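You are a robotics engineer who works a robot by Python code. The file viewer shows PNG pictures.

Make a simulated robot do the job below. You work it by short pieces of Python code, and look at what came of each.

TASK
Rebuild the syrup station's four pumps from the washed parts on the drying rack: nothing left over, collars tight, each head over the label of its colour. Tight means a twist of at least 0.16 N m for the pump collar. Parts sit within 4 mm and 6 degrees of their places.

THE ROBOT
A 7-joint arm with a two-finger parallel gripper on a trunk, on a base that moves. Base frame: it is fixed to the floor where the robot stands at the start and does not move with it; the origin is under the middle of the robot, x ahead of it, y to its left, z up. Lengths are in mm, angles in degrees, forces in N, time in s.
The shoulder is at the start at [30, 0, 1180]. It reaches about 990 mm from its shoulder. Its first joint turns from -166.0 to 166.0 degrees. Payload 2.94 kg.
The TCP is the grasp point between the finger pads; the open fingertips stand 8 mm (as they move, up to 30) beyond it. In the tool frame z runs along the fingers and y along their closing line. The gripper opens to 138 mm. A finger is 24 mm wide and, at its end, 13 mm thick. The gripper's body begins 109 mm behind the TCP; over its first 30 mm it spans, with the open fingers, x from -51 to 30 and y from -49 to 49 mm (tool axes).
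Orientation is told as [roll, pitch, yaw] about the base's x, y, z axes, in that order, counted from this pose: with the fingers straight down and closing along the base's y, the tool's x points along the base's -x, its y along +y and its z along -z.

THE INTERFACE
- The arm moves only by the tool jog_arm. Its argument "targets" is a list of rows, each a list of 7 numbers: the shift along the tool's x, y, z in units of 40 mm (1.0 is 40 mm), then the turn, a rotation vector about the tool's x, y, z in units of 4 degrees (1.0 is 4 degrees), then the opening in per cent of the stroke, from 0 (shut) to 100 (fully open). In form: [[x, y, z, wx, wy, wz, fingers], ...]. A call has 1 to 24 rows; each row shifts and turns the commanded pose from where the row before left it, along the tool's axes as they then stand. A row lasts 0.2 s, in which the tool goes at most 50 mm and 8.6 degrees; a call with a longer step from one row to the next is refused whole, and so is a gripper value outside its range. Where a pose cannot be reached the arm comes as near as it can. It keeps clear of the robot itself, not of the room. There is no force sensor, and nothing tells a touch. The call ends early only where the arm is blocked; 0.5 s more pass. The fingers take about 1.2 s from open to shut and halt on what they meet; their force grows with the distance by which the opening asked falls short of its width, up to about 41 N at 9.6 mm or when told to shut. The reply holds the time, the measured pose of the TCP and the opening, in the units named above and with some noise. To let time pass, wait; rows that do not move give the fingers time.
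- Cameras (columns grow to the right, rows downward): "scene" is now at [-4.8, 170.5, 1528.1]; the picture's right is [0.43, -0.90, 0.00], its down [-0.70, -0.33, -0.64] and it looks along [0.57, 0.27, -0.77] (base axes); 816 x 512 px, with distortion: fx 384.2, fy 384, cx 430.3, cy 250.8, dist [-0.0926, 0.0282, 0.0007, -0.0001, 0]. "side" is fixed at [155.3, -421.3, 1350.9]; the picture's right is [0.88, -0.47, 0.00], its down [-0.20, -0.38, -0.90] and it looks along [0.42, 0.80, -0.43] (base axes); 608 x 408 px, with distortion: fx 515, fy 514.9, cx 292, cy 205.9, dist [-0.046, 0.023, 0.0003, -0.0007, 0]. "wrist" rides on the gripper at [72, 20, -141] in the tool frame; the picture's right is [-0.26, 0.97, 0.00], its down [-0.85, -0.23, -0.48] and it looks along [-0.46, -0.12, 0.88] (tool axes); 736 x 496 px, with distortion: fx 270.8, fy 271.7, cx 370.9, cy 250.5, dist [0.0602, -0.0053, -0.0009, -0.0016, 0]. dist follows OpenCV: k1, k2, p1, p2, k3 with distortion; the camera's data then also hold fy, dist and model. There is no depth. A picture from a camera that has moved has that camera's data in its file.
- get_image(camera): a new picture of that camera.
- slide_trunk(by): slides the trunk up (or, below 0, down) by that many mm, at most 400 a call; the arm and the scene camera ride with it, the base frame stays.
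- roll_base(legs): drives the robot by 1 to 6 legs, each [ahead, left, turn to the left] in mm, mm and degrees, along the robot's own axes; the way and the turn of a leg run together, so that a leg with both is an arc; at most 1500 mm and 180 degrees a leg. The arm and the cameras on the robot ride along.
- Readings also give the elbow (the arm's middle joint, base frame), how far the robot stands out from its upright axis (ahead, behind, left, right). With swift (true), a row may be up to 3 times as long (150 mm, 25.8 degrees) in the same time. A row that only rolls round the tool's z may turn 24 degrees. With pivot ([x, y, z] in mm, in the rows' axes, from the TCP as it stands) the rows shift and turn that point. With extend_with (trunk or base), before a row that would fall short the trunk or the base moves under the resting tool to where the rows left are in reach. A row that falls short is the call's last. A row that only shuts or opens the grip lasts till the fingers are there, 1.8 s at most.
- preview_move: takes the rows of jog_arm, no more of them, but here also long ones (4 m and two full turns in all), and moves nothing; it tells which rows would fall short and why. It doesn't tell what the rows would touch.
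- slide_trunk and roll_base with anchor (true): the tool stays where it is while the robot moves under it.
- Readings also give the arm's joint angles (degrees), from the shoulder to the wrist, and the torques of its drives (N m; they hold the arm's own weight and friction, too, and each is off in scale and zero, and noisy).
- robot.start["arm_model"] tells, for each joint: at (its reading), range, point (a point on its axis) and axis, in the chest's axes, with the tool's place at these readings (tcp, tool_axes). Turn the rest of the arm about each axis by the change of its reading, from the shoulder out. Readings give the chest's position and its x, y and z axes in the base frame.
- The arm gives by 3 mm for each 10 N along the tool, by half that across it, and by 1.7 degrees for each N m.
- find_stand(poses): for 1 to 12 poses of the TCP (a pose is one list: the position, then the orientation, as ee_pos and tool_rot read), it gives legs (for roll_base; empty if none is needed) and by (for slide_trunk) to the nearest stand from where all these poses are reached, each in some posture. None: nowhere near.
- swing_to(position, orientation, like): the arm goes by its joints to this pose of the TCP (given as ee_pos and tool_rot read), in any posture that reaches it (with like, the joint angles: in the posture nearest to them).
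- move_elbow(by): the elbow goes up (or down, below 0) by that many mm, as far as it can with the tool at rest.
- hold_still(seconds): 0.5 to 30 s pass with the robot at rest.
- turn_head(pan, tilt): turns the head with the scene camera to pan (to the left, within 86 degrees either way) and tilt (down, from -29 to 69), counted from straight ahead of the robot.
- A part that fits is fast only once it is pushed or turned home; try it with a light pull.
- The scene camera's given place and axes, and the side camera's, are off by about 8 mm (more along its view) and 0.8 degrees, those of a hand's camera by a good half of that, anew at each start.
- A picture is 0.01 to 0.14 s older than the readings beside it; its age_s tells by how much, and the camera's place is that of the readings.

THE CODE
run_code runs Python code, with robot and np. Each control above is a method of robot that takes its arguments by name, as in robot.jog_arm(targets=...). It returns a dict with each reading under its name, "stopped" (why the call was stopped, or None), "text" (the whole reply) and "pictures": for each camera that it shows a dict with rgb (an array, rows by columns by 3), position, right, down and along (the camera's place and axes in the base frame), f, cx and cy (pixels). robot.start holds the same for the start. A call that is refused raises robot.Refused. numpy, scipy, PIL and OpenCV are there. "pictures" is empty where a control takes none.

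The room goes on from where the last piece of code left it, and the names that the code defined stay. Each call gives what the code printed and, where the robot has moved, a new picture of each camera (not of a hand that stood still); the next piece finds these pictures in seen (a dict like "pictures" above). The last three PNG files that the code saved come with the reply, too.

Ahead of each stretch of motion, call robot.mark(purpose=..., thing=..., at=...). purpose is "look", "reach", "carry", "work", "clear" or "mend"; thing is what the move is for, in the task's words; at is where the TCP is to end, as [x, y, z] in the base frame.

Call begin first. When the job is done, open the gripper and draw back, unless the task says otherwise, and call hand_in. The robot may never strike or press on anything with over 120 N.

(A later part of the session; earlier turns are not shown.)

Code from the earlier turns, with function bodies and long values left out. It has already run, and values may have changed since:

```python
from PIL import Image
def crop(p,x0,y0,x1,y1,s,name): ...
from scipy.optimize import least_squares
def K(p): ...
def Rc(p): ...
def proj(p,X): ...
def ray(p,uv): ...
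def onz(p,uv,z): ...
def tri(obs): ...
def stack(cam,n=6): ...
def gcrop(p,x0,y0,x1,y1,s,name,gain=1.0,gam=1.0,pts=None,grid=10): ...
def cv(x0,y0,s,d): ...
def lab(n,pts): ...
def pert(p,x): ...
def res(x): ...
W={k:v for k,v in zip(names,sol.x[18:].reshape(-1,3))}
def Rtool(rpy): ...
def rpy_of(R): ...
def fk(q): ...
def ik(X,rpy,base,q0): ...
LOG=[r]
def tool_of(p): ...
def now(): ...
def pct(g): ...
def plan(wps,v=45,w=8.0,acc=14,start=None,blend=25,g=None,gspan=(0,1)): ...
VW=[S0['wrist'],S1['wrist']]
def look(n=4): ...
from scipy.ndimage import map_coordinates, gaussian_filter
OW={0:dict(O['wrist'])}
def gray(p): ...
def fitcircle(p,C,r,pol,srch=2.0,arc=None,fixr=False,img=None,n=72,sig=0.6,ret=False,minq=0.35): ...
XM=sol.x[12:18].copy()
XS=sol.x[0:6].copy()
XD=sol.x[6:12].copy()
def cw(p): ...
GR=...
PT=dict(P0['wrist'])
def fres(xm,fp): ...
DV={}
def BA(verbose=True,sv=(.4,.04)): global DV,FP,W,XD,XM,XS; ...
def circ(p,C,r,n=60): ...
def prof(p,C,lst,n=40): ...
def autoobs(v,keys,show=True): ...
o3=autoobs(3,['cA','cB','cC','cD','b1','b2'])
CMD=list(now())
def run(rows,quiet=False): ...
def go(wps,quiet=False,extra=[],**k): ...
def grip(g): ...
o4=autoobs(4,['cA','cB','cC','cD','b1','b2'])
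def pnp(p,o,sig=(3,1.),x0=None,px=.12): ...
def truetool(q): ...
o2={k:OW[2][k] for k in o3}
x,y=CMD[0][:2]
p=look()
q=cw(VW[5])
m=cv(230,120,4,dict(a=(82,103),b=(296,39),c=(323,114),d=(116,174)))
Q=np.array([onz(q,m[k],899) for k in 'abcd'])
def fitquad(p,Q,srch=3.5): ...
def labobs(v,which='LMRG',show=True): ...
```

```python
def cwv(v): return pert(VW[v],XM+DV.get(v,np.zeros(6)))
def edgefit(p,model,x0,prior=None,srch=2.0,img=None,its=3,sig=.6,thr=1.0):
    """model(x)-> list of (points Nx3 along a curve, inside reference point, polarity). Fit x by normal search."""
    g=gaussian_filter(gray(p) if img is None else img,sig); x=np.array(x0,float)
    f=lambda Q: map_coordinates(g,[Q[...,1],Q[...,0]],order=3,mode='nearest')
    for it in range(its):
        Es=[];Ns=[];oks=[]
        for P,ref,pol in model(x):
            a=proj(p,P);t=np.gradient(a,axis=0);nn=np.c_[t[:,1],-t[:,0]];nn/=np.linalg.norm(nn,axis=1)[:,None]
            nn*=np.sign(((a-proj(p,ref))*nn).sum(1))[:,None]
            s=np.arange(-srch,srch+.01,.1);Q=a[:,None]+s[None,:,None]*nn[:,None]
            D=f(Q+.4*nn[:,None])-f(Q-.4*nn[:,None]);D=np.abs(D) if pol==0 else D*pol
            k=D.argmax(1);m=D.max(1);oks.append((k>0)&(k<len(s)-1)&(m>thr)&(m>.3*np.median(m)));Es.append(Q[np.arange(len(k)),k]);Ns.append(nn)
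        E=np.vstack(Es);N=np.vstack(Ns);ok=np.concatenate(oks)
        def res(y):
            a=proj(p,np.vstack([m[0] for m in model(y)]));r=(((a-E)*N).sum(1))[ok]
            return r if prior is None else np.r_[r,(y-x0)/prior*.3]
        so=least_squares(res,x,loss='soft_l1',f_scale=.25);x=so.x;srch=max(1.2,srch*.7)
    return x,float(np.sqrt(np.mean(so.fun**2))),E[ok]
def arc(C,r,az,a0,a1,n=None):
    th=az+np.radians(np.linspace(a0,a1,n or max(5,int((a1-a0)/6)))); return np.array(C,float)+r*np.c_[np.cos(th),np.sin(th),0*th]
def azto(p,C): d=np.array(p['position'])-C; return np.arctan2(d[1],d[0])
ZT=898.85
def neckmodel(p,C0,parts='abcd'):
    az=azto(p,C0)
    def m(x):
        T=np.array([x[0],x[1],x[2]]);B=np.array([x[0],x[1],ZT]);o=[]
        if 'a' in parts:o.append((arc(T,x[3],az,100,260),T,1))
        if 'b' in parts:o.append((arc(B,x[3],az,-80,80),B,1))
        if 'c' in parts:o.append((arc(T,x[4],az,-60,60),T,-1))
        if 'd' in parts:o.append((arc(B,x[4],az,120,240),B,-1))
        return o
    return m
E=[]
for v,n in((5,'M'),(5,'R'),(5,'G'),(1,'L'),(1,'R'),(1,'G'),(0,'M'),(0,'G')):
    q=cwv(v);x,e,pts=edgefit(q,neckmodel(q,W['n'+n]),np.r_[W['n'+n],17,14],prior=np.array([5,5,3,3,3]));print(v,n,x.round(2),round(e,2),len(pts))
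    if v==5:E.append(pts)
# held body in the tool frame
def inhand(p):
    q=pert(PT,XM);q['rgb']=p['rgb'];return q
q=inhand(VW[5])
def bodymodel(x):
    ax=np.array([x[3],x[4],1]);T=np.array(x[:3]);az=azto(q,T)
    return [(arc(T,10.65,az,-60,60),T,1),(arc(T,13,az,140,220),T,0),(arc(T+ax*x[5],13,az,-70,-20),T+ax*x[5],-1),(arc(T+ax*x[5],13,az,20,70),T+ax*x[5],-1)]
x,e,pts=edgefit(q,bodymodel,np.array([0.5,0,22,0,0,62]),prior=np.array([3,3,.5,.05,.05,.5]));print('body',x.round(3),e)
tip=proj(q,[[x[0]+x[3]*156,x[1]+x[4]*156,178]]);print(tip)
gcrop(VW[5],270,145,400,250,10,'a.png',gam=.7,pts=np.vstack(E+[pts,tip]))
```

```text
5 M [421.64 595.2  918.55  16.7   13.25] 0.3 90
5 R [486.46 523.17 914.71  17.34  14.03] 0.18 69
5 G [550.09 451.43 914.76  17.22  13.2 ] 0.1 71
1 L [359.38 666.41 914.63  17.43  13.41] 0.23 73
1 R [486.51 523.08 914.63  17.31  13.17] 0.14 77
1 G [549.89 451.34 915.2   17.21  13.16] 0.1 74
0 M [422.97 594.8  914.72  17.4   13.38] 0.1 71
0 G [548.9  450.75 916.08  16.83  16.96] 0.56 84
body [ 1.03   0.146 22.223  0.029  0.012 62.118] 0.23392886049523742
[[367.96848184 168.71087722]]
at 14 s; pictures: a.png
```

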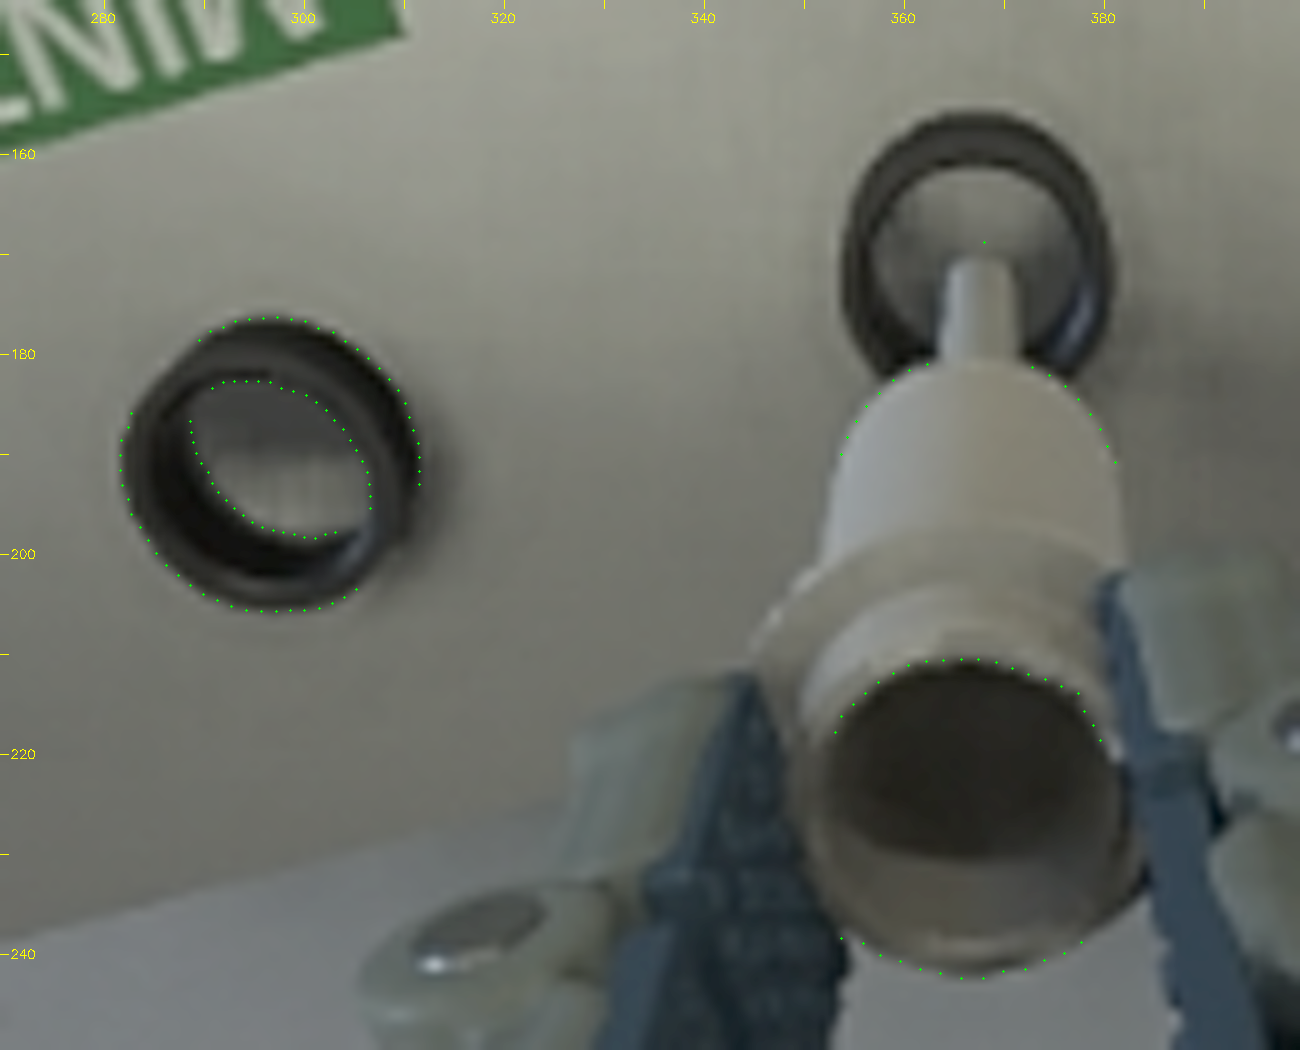

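```python
sc=stack('scene',8); qs=pert(sc,XS)
print([ (n,(edgefit(qs,neckmodel(qs,W['n'+n],'ab'),np.r_[W['n'+n],17.3,13.3],prior=np.array([5,5,.01,.5,.01]))[0][:2]-W['n'+n][:2]).round(2)) for n in 'MR'])
X,R=truetool(cwv(5));print(X,rpy_of(R))
tw=lambda P:X+np.array(P)@R.T
q=inhand(VW[5])
def bodymodel(x):
    ax=np.array([x[3],x[4],1]);T=np.array(x[:3]);az=azto(q,T)
    return [(arc(T,10.65,az,-60,60),T,1),(arc(T,13,az,140,220),T,0),(arc(T+ax*x[5],13,az,-80,-20),T+ax*x[5],-1),(arc(T+ax*x[5],13,az,20,80),T+ax*x[5],-1)]
x,e,pts=edgefit(q,bodymodel,np.array([1,0,22,0,0,67]),prior=np.array([3,3,.5,.002,.05,5]));print('body',x.round(3),e)
L=[(22,13),(32,17),(22+x[5],13),(178,3.5)]
th=np.linspace(0,2*np.pi,24,endpoint=False)
PP=np.vstack([np.c_[x[0]+x[3]*(z-22)+r*np.cos(th),x[1]+x[4]*(z-22)+r*np.sin(th),z+0*th] for z,r in L])
a=gcrop(sc,330,165,385,260,10,None,gam=.8,pts=np.vstack([proj(qs,tw(PP)),circ(qs,W['nL'],17.3,24)]))
b=gcrop(VW[5],335,150,400,245,10,None,gam=.8,pts=proj(q,PP))
Image.fromarray(np.hstack([a,b])).save('a.png')
```

```text
[('M', array([ 0.07, -0.32])), ('R', array([-0.03,  0.19]))]
[ 356.93674085  665.32229167 1109.96819807] [ 0.1966014  -0.16221616 41.14821676]
body [ 1.022  0.133 22.231 -0.     0.003 70.385] 0.2034060927928224
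at 14 s; pictures: a.png
```

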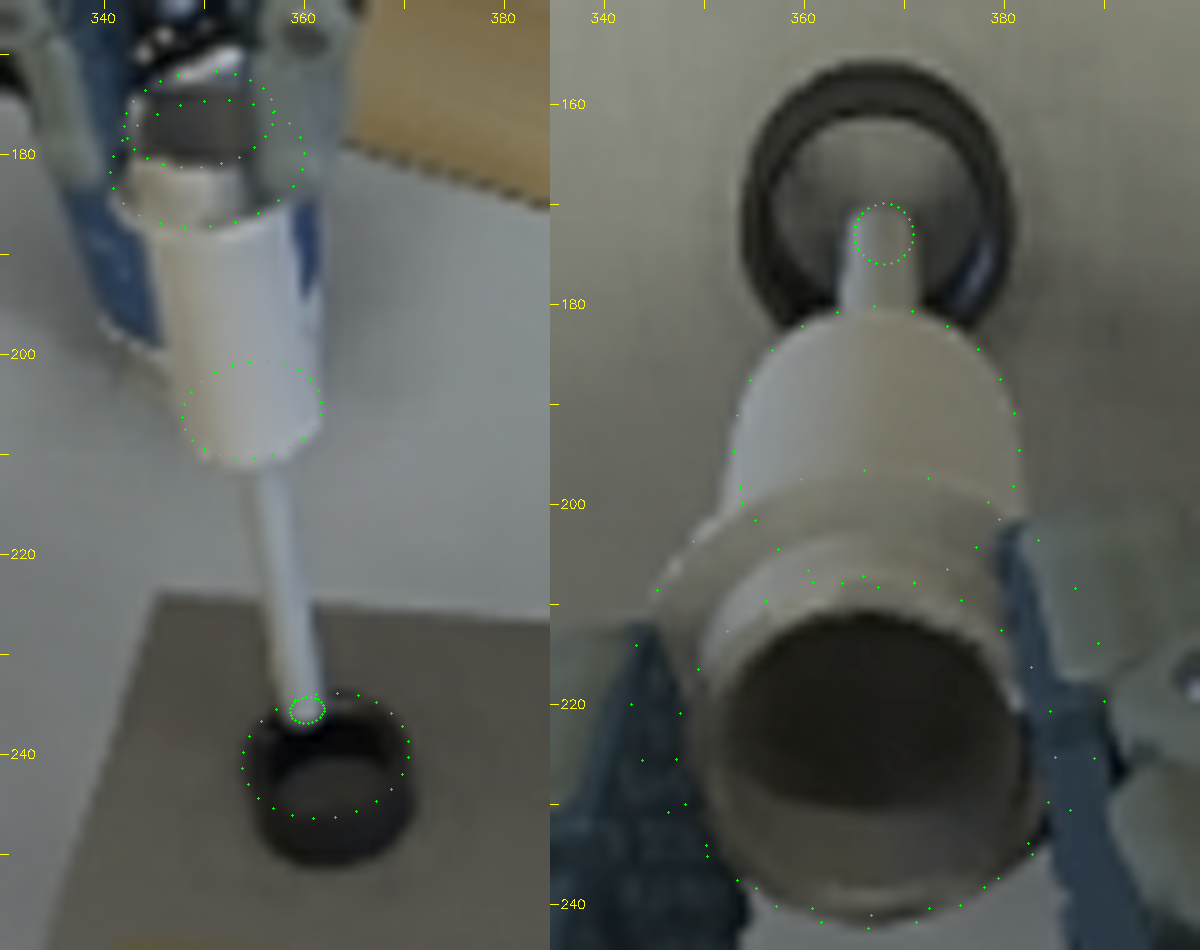

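```python
W['nL']=np.array([359.35,666.45,914.7]);W['nM']=np.array([422.9,594.8,914.7]);W['nR']=np.array([486.45,523.1,914.7]);W['nG']=np.array([550.0,451.4,914.7])
NK={n:W['n'+n].copy() for n in 'LMRG'}; YS=41.55
for i in range(4): W[f'fM{i}']=(W[f'fL{i}']+W[f'fR{i}'])/2
def locate(v=None,labs='LMRG',circs=[],show=False):
    v=len(VW)-1 if v is None else v
    o=labobs(v,labs,show) if labs else {}
    if circs: o.update(autoobs(v,circs,show))
    q,s=pnp(VW[v],o,sig=(.7,.04),px=.2); DV[v]=s.x; VW[v]['obs']=o
    X,R=truetool(q); print('located',X.round(2),rpy_of(R).round(2),'n',len(o),'rms',round(float(np.sqrt(np.mean(s.fun[:-6]**2))*.2),2),'dv',s.x.round(2),'true-cmd',(X-CMD[0]).round(2))
    return X,R,q
robot.mark(purpose='carry',thing='pump body into the lemon neck',at=[360,667,1012])
r=go([([361,667.7,1080],YS),([361,667.7,1011.5],YS)],v=30,acc=8)
p=look(); X,R,q=locate(show=True)
print('barrel bottom - neck',(X+R@[1.0,.3,92.6]-NK['L']).round(2))
x,e,pts=edgefit(q,neckmodel(q,NK['M']),np.r_[NK['M'],17.3,13.3],prior=np.array([5,5,1,1,1]));print(x.round(2),e)
gcrop(p,320,150,420,250,9,'a.png',gam=.7,pts=np.vstack([circ(q,NK['L'],17.3),circ(q,NK['L'],13.3)]))
```

```text
t 15.6 tcp [ 363.2   666.54 1012.63] [ 0.05 -0.2  41.64] -cmd [ 2.2  -1.16  1.13] [ 0.17 -0.11  0.09] gap 24.7 
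   q [-50.8, 50.7, 5.5, 60.6, -4.5, 68.7, 36.1] tau [-0.6, -20.76, 0.97, -6.5, 0.01, 0.19, -0.13]
view 6
6 L [ 1.7  -1.35] [21.7 69.4 21.7 69.4] 0.11
6 M [ 1.45 -1.04] [21.7 69.5 21.7 69.5] 0.08
6 R [ 1.24 -0.8 ] [21.7 69.5 21.7 69.5] 0.08
6 G [ 1.07 -0.66] [21.8 69.7 21.8 69.8] 0.1
located [ 361.49  667.81 1013.66] [ 0.09 -0.19 41.65] n 16 rms 0.09 dv [ 1.79 -0.32 -1.37 -0.01 -0.04 -0.01] true-cmd [0.49 0.11 2.16]
barrel bottom - neck [1.32 1.24 6.36]
[422.7  594.96 914.78  17.33  13.68] 0.1460563283818715
at 16 s; pictures: scene, wrist, side, a.png
```

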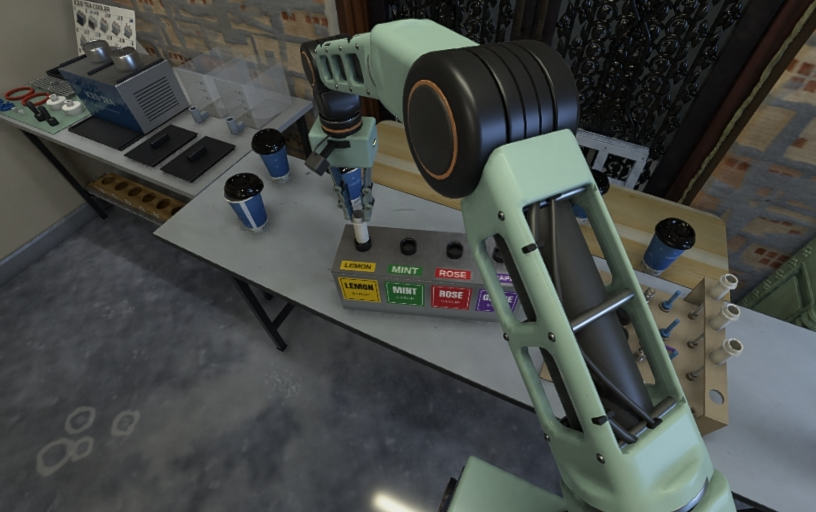

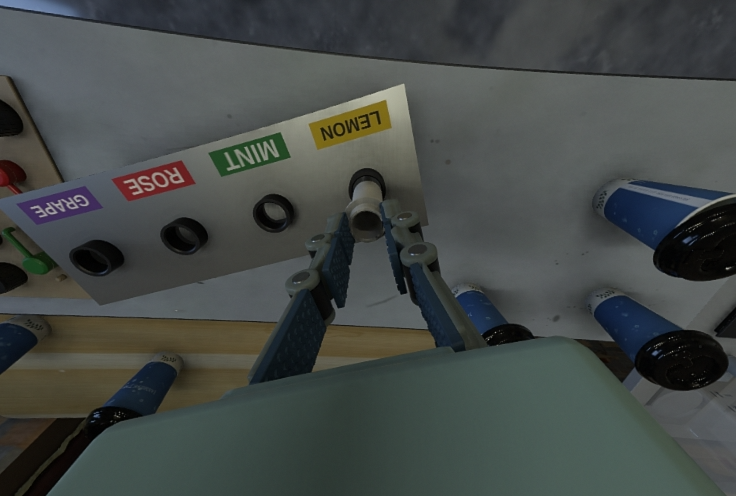

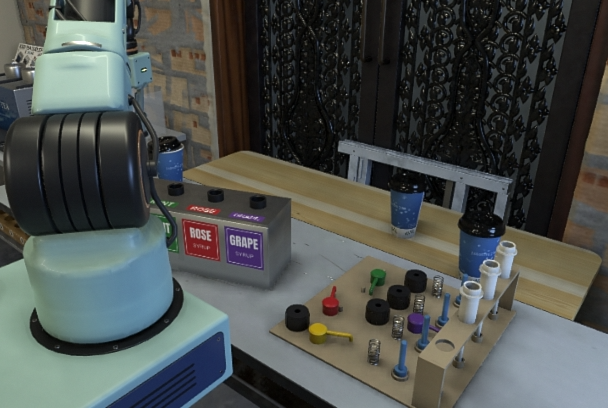

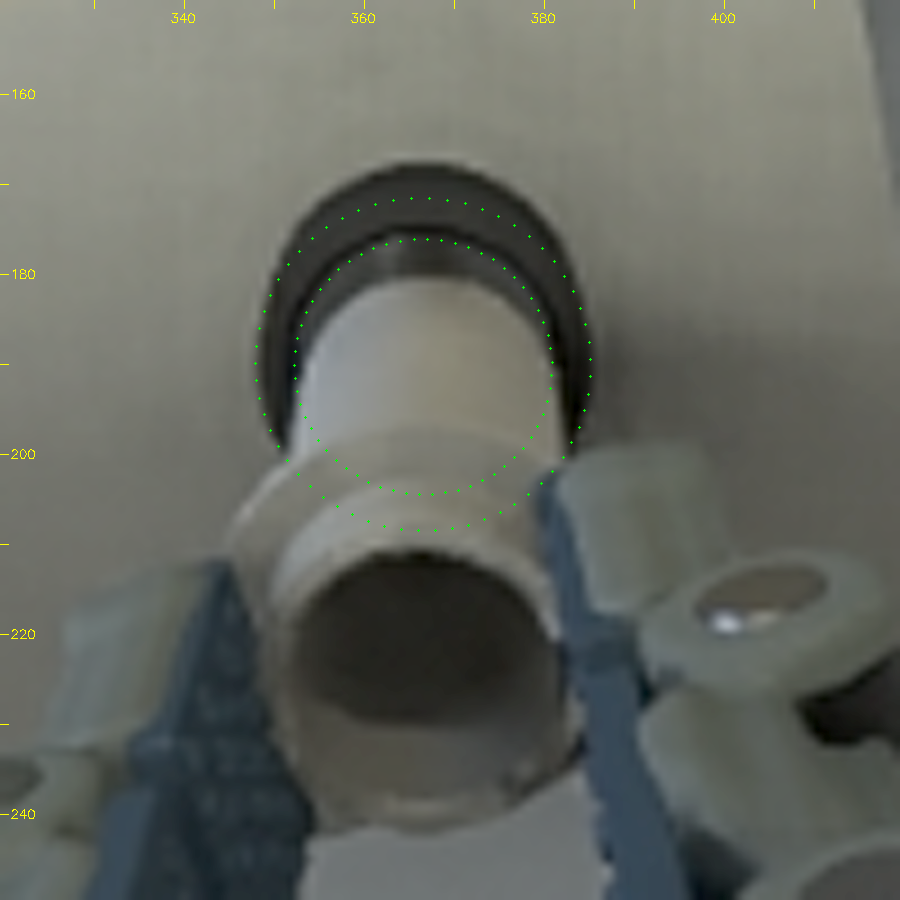

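```python
def locate(v=None,labs='LMRG',circs=[],show=False):
    v=len(VW)-1 if v is None else v
    o=labobs(v,labs,show) if labs else {}
    if circs: o.update(autoobs(v,circs,show))
    q,s=pnp(VW[v],o,sig=(1.,.04),px=.15); DV[v]=s.x; VW[v]['obs']=o
    X,R=truetool(q); print('located',X.round(2),rpy_of(R).round(2),'n',len(o),'rms',round(float(np.sqrt(np.mean(s.fun[:-6]**2))*.15),2),'dv',s.x.round(2),'true-cmd',(X-CMD[0]).round(2))
    return X,R,q
c=CMD[0]+[-1.3,-1.25,0]
r=go([(c+[0,0,-2],YS),(c+[0,0,-18],YS)],v=6,acc=2,blend=1)
p=look(); X,R,q=locate()
print('barrel bottom - neck',(X+R@[1.0,.3,92.6]-NK['L']).round(2))
q=inhand(p);x,e,pts=edgefit(q,lambda x:bodymodel(np.r_[x,0,0,70])[:2],np.array([1,0,22.2]),prior=np.array([3,3,1]));print('body',x.round(3),e)
gcrop(p,320,150,420,250,9,'a.png',gam=.7)
```

```text
t 17.1 tcp [359.34 667.79 997.26] [ 0.1  -0.15 41.66] -cmd [-0.36  1.34  3.76] [ 0.18 -0.05  0.11] gap 24.7 
   q [-51.0, 51.5, 5.4, 62.0, -4.7, 66.5, 36.5] tau [-1.51, -20.35, 0.78, -7.11, 0.09, 0.19, -0.07]
view 7
located [359.36 666.82 996.13] [ 0.13 -0.15 41.65] n 12 rms 0.08 dv [-0.94 -0.87  0.8  -0.01 -0.02 -0.03] true-cmd [-0.34  0.37  2.63]
barrel bottom - neck [ -0.9    0.25 -11.17]
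body [ 0.994  0.108 22.161] 0.22638006488674153
at 17 s; pictures: scene, wrist, side, a.png
```

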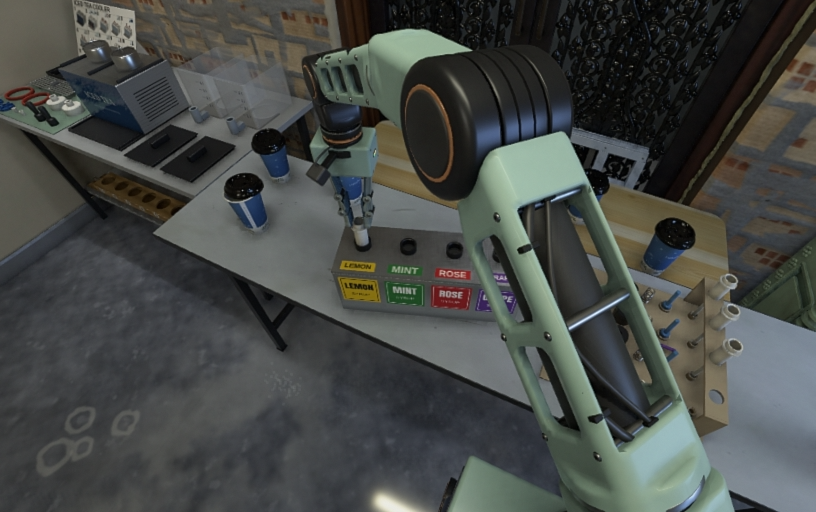

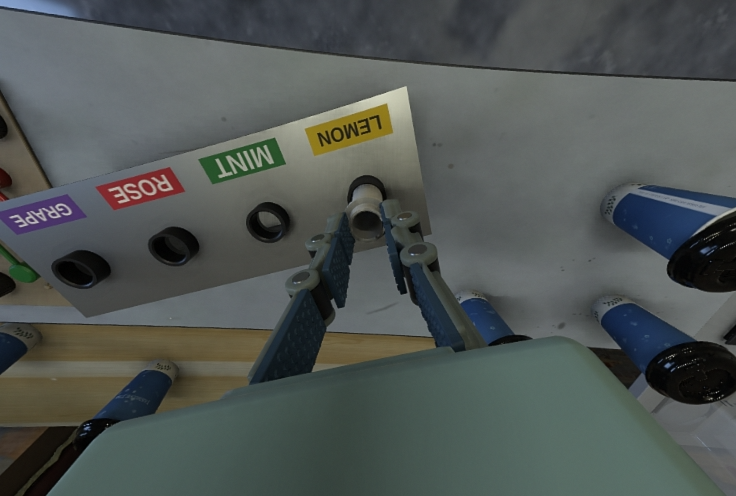

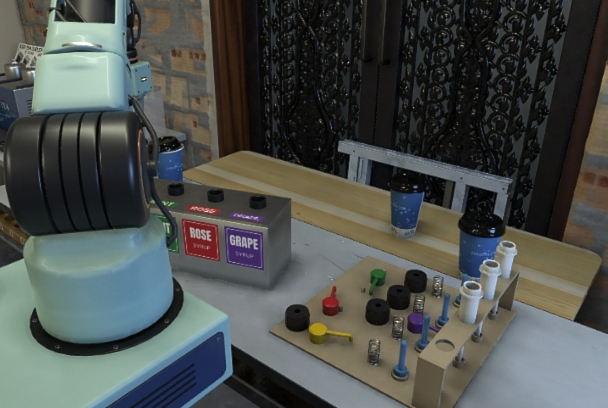

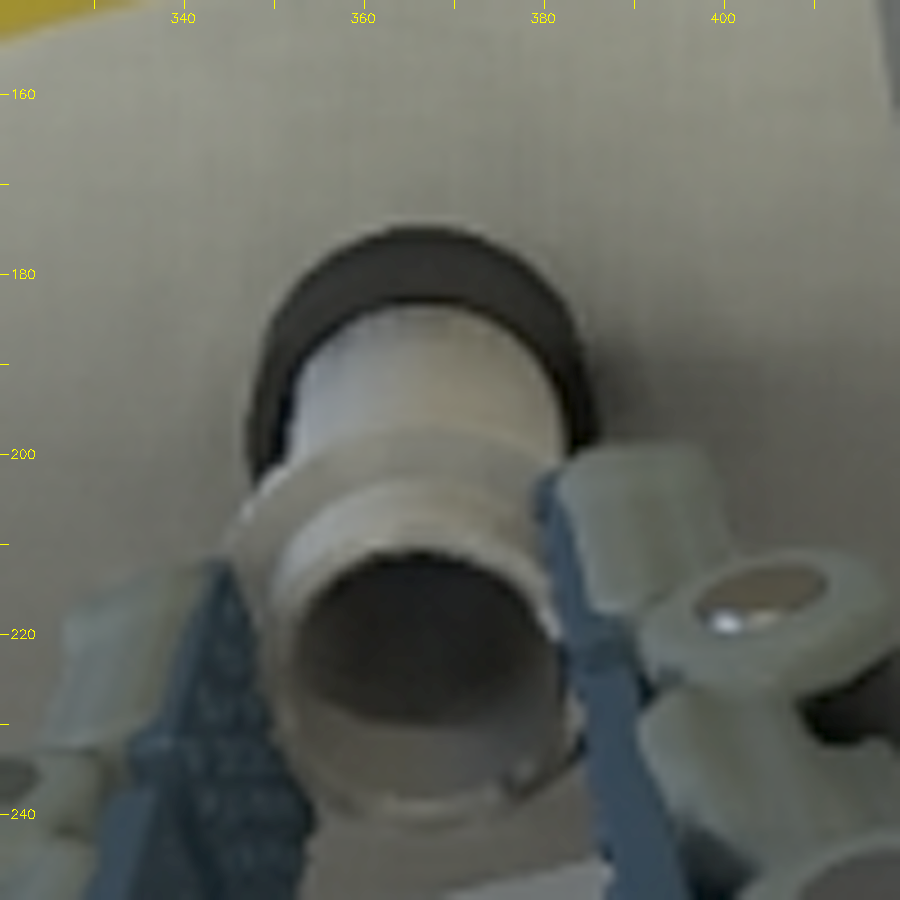

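```python
c=CMD[0]+[.6,-.1,0]
r=go([(c+[0,0,-48],YS)],v=14,acc=3)
p=look(); X,R,q=locate()
print('top - neck',(X+R@[1.0,.15,22.2]-NK['L']).round(2))
q=inhand(p);x,e,pts=edgefit(q,lambda x:bodymodel(np.r_[x,0,0,70])[:2],np.array([1,0,22.2]),prior=np.array([3,3,1]));print('body',x.round(3),e)
a=gcrop(p,320,170,420,260,8,None,gam=.7);b=gcrop(stack('scene'),335,200,395,260,12,None,gam=.7);Image.fromarray(np.hstack([a,b])).save('a.png')
```

```text
t 18.9 tcp [358.48 665.95 952.1 ] [ 0.34 -0.32 41.6 ] -cmd [-1.82 -0.4   6.6 ] [ 0.47 -0.01  0.05] gap 24.7 
   q [-50.8, 54.4, 5.3, 64.3, -4.8, 61.1, 36.4] tau [-0.02, -15.21, -0.71, -3.92, -0.56, 0.43, -0.09]
view 8
located [359.84 665.87 951.62] [ 0.37 -0.33 41.66] n 12 rms 0.11 dv [-0.84  0.81  0.98  0.   -0.06  0.04] true-cmd [-0.46 -0.48  6.12]
top - neck [-0.35 -0.94 14.71]
body [ 1.134  0.202 21.928] 0.26876403261446896
at 19 s; pictures: scene, wrist, side, a.png
```

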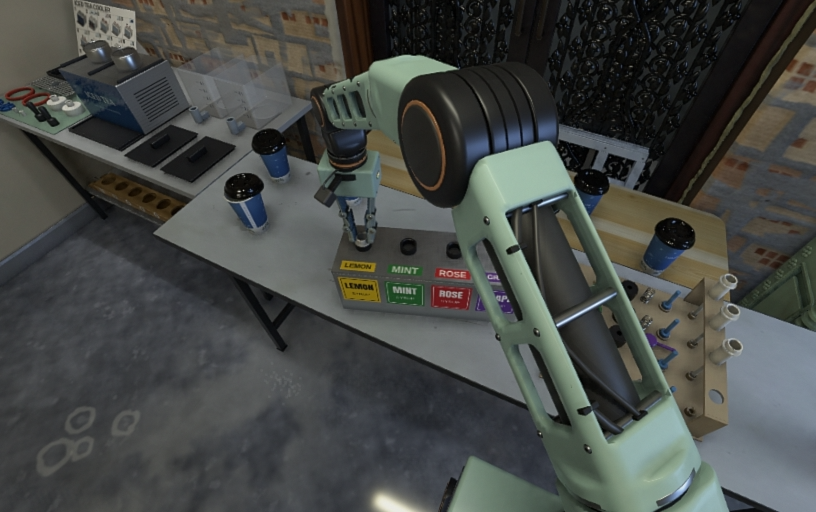

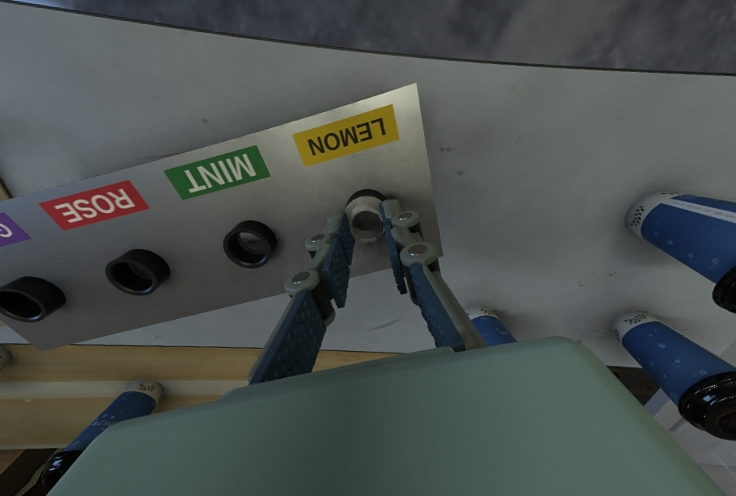

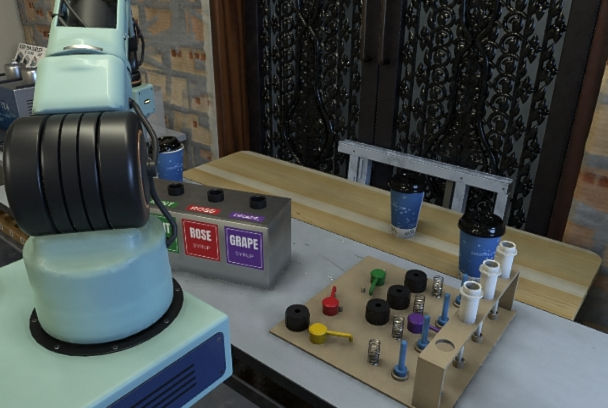

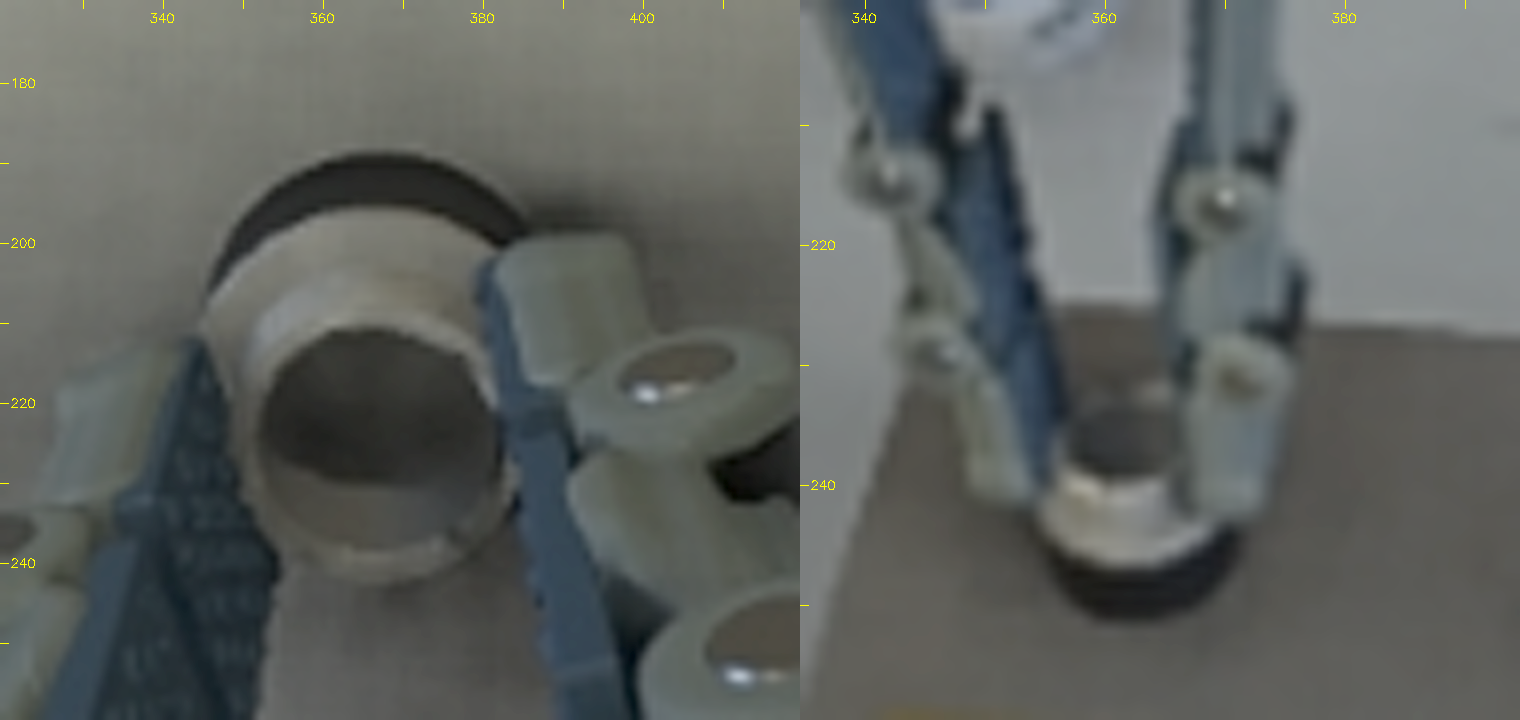

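```python
T=np.array([1.05,.15,22.1])
def fl(x):
    az=azto(q,T); B=T+[0,0,x[0]]; return [(arc(B,x[1],az,-50,50),B,-1)]
for r0 in (16.5,17,17.3):
    x,e,pts=edgefit(q,fl,np.array([13,r0]),prior=np.array([5,.001]));print(x.round(2),round(e,2))
x,e,pts=edgefit(q,fl,np.array([13,17]),prior=np.array([5,2]));print(x.round(2),round(e,2))
qs=pert(stack('side',8),XD)
L=[(0,13),(-11.5,17),(-14.5,17)]
gcrop(qs,455,275,490,305,24,'a.png',pts=np.vstack([circ(qs,W['b2']+[0,0,dz],r,30) for dz,r in L]))
gcrop(VW[1],75,340,115,370,24,'b.png',pts=np.vstack([circ(cwv(1),W['b2']+[0,0,dz],r,30) for dz,r in L]))
```

```text
[14.13 16.5 ] 0.12
[12.27 17.  ] 0.14
[11.16 17.3 ] 0.18
[12.94 16.82] 0.11
at 19 s; pictures: a.png, b.png
```

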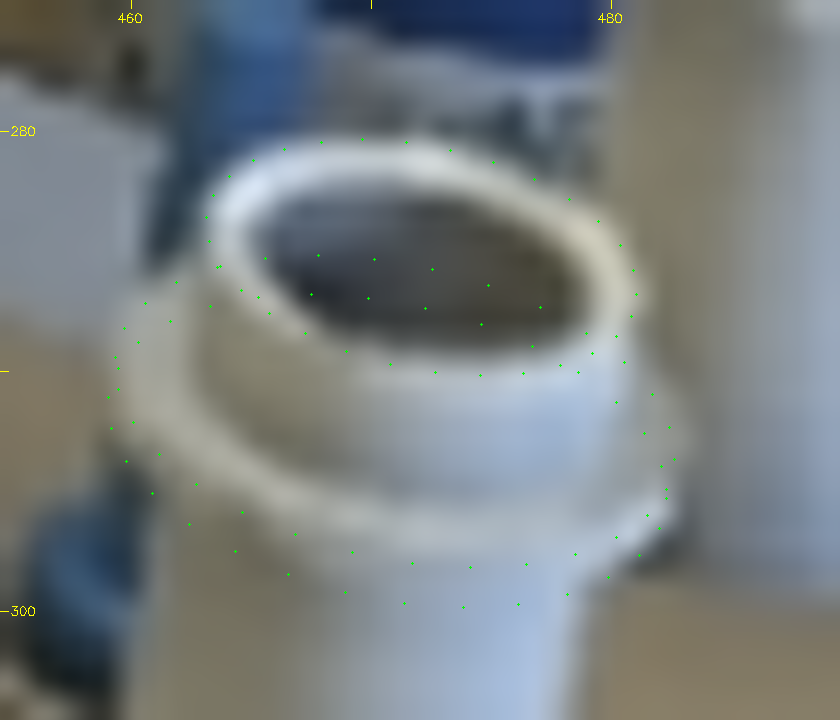

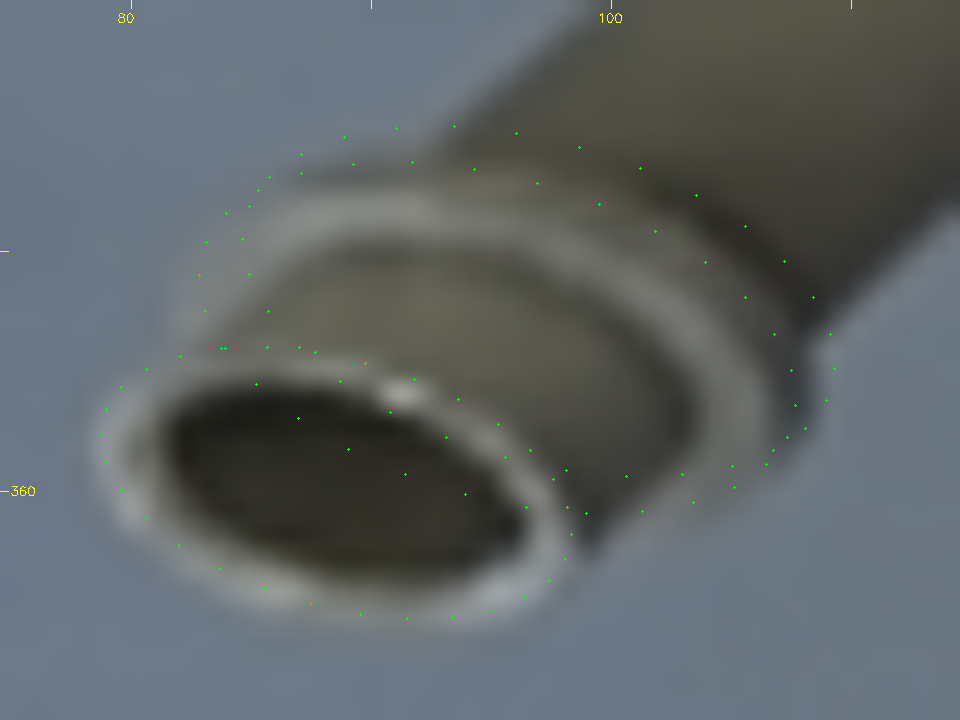

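```python
robot.mark(purpose='work',thing='press the pump body home',at=[360,666,950])
r=go([(CMD[0]+[0,0,-4.5],YS)],v=3,acc=2)
p=look(); X,R,q=locate()
q=inhand(p);x,e,pts=edgefit(q,lambda x:bodymodel(np.r_[x,0,0,70])[:2],np.array([1,0,22.2]),prior=np.array([3,3,1]));print('body',x.round(3),e)
a=gcrop(p,320,170,420,260,8,None,gam=.7);b=gcrop(stack('scene'),335,200,395,260,12,None,gam=.7);Image.fromarray(np.hstack([a,b])).save('a.png')
```

```text
t 19.7 tcp [358.34 665.91 952.09] [ 0.24 -0.37 41.59] -cmd [-1.96 -0.44 11.09] [ 0.42 -0.12  0.04] gap 24.7 
   q [-50.9, 54.6, 5.2, 64.0, -4.9, 61.3, 36.5] tau [-0.06, -11.64, -0.52, -2.41, -0.46, 0.03, -0.09]
view 9
located [359.77 665.93 951.68] [ 0.24 -0.38 41.65] n 12 rms 0.1 dv [-0.71  0.91  0.97  0.01 -0.03  0.05] true-cmd [-0.53 -0.42 10.68]
body [ 1.096  0.136 22.034] 0.29156621896550333
at 20 s; pictures: scene, wrist, side, a.png
```

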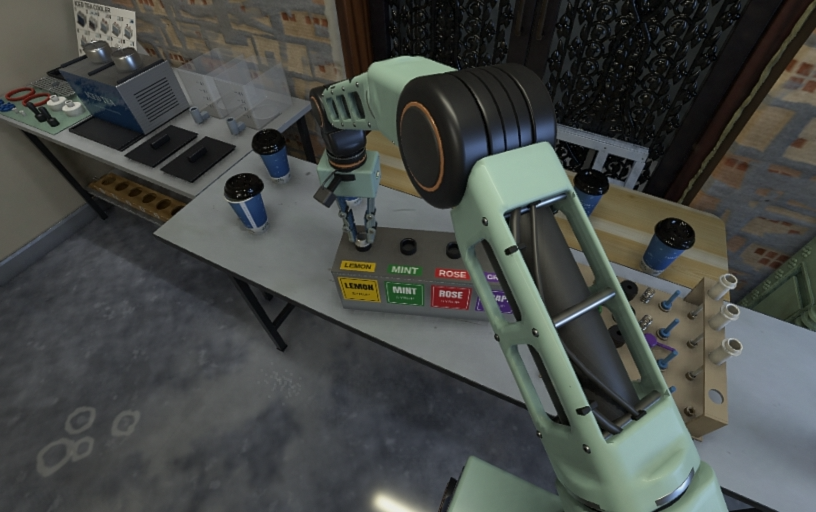

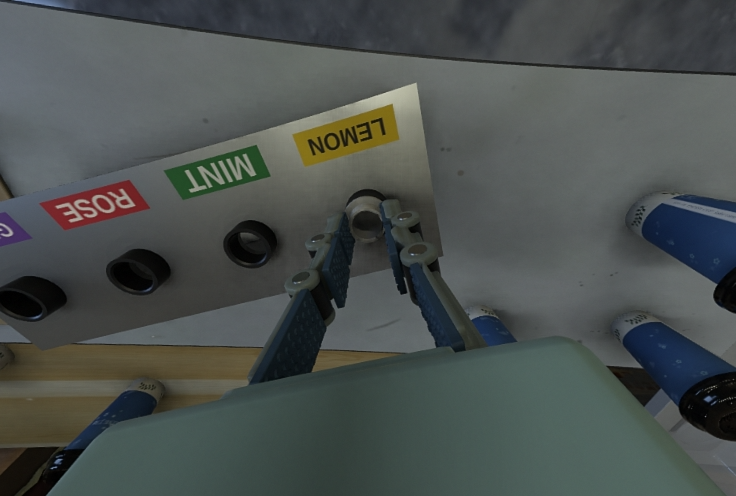

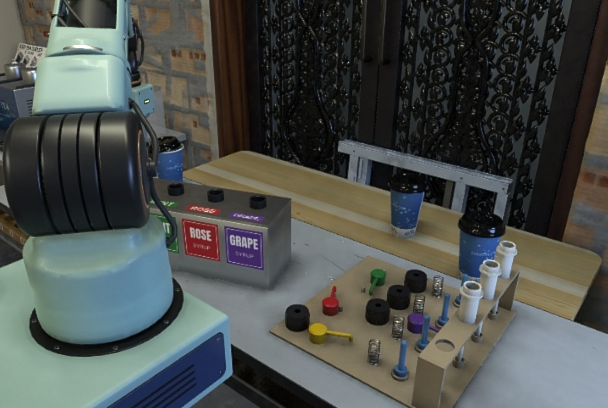

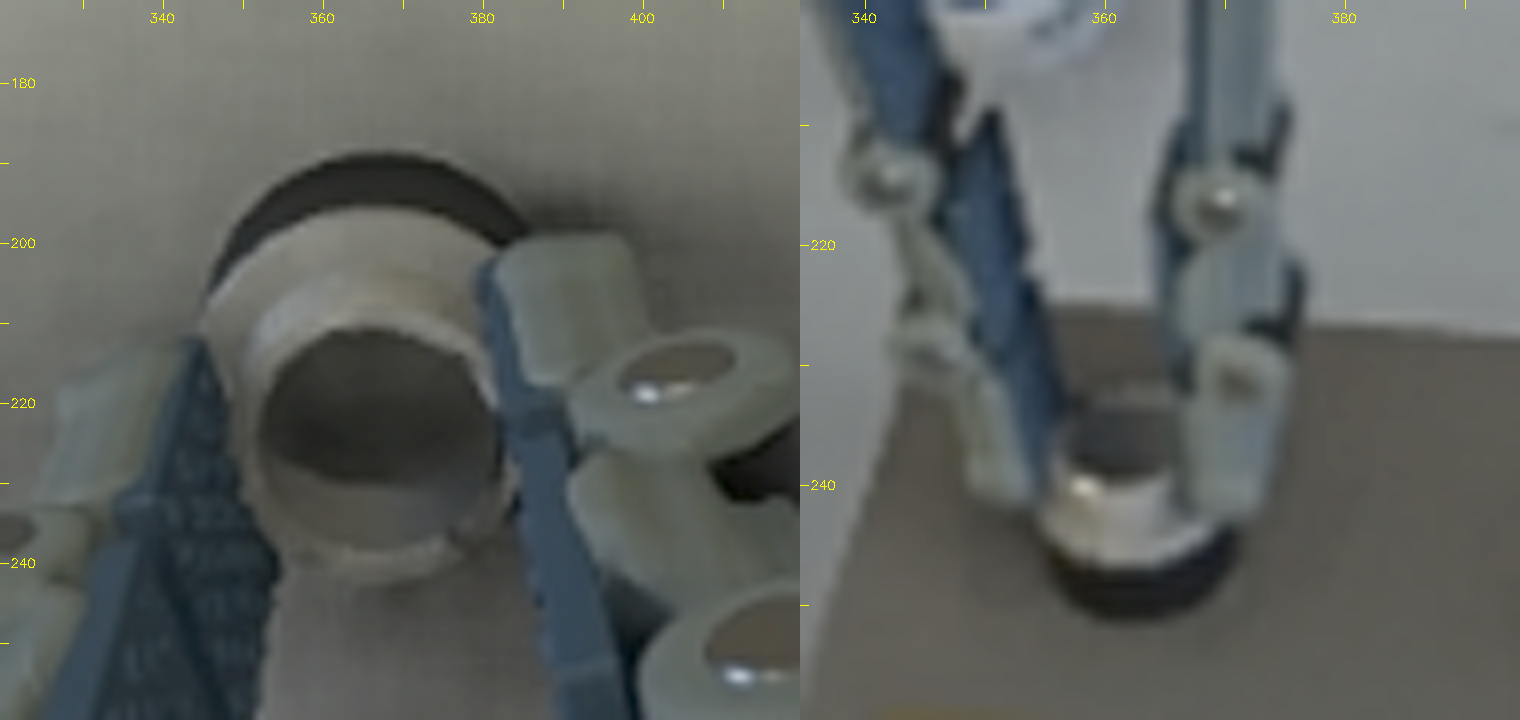

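```python
YR=22.4
def release(g,up=0):
    return run(plan([(CMD[0]+[0,0,up],rpy_of(CMD[1]))],start=tuple(CMD),v=6,acc=4)+grip(pct(g)),quiet=True)
def reach_body(k,zc=932):
    b=W[k]; robot.mark(purpose='reach',thing='pump body',at=[b[0],b[1],zc])
    c=CMD[0]
    r=go([([c[0],c[1],1005],YS),([b[0],b[1],1005],YR),([b[0],b[1],zc],YR)],v=46,acc=8,blend=40)
    return r
def see_body(k,circs):
    p=look(); X,R,q=locate(labs='',circs=circs)
    q=inhand(p); T=R.T@(W[k]-X); az=azto(q,T)
    def m(x):
        T=np.array(x); return [(arc(T,10.65,az,-60,60),T,1),(arc(T,13,az,140,220),T,0),(arc(T+[0,0,62],13,az,-50,50),T+[0,0,62],-1)]
    x,e,pts=edgefit(q,lambda x:m(x)[:2],T,prior=np.array([3,3,.01]));print('body in tool: map',T.round(2),'fit',x.round(2),round(e,2))
    gcrop(p,310,170,430,270,7,'a.png',gam=.7,pts=pts); return X,R,x
robot.mark(purpose='clear',thing='pump body',at=[360,666,952])
release(42,7)
reach_body('b2')
X,R,x=see_body('b2',['cA','cB','cC','cD','b3'])
```

```text
t 25.8 tcp [703.72  21.54 933.49] [ 0.2  -0.05 22.25] -cmd [-0.6   1.5   1.49] [ 0.2   0.03 -0.15] gap 42.0 
   q [19.7, 37.7, -7.2, 100.7, 6.8, 42.1, -31.0] tau [-0.89, -16.59, -0.28, -4.59, 0.04, 0.16, -0.11]
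view 10
located [ 576.69   -8.35 1166.86] [3.17 6.   9.17] n 5 rms 49.2 dv [  -3.8    17.03 -264.7    -6.37    4.53  -12.62] true-cmd [-127.63  -28.39  234.86]
body in tool: map [-156.76   -5.76  242.71] fit [-153.53  -10.59  242.71] 0.49
at 26 s; pictures: scene, wrist, side, a.png
```

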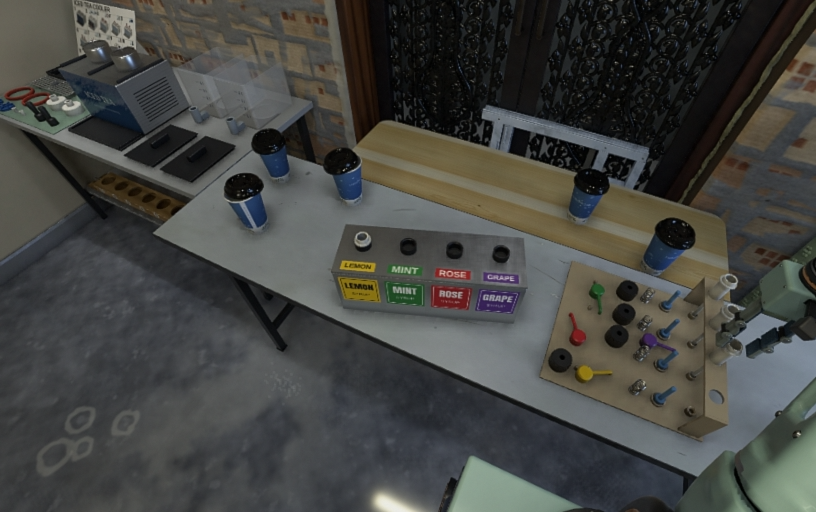

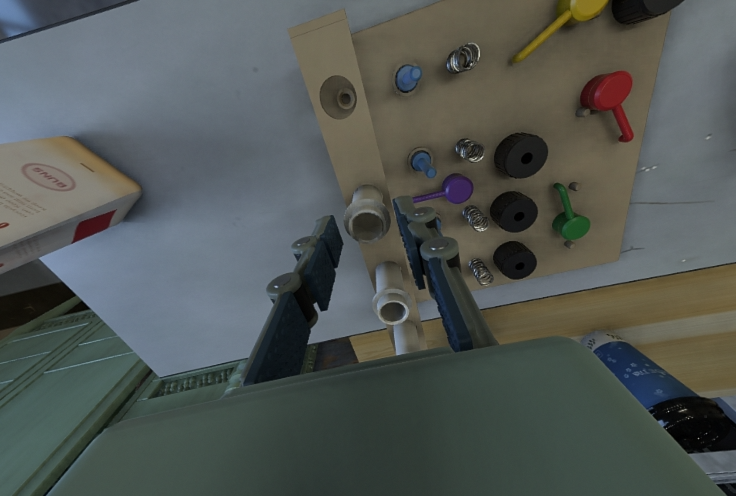

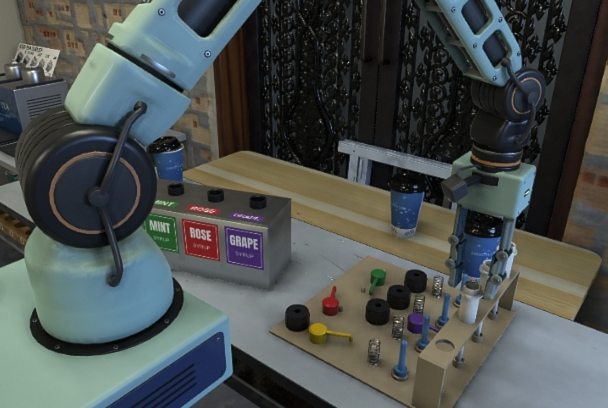

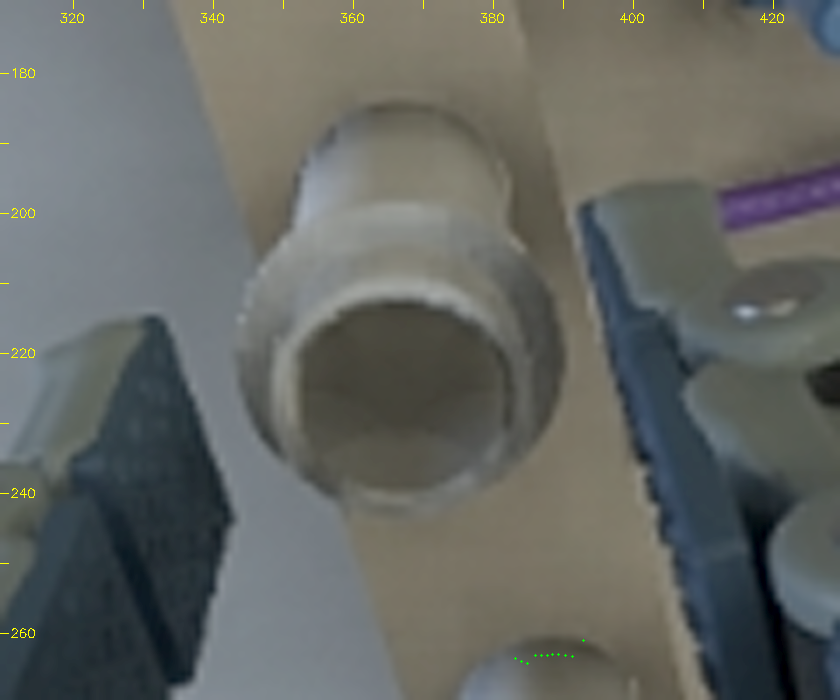

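```python
def autoobs(v,keys,show=True):
    q=pert(VW[v],XM); o={}
    for k in keys:
        uv=proj(q,W[k])[0]; r0=5.5 if k[0]=='c' else 10.5
        if not(12<uv[0]<724 and 12<uv[1]<345): continue
        try:
            C,r_,e=fitcircle(q,W[k],r0,1,srch=3.5)
            if abs(r_-r0)<.5 and e<.4 and np.linalg.norm(C-W[k])<5: o[k]=proj(q,C)[0]
            if show: print(v,k,(C-W[k]).round(2),round(r_,2),round(e,2))
        except Exception as ex: print(k,'no fit')
    return o
def see_body(k,circs,new=True):
    p=look() if new else VW[-1]; X,R,q=locate(labs='',circs=circs)
    q=inhand(p); T=R.T@(W[k]-X); az=azto(q,T)
    def m(x):
        T=np.array(x); return [(arc(T,10.65,az,-60,60),T,1),(arc(T,13,az,140,220),T,0)]
    x,e,pts=edgefit(q,m,T,prior=np.array([3,3,.01]));print('body in tool: map',T.round(2),'fit',x.round(2),round(e,2))
    gcrop(p,310,170,430,270,7,'a.png',gam=.7,pts=pts); return X,R,x
X,R,x=see_body('b2',['cA','cB','cC','cD','b3'],False)
```

```text
located [703.65  20.05 933.66] [ 0.17 -0.03 22.27] n 4 rms 0.05 dv [-1.42 -0.12 -0.27 -0.01  0.02  0.02] true-cmd [-0.67  0.01  1.66]
body in tool: map [-0.6  -0.34 24.52] fit [-0.71 -0.31 24.52] 0.54
at 26 s; pictures: a.png
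```

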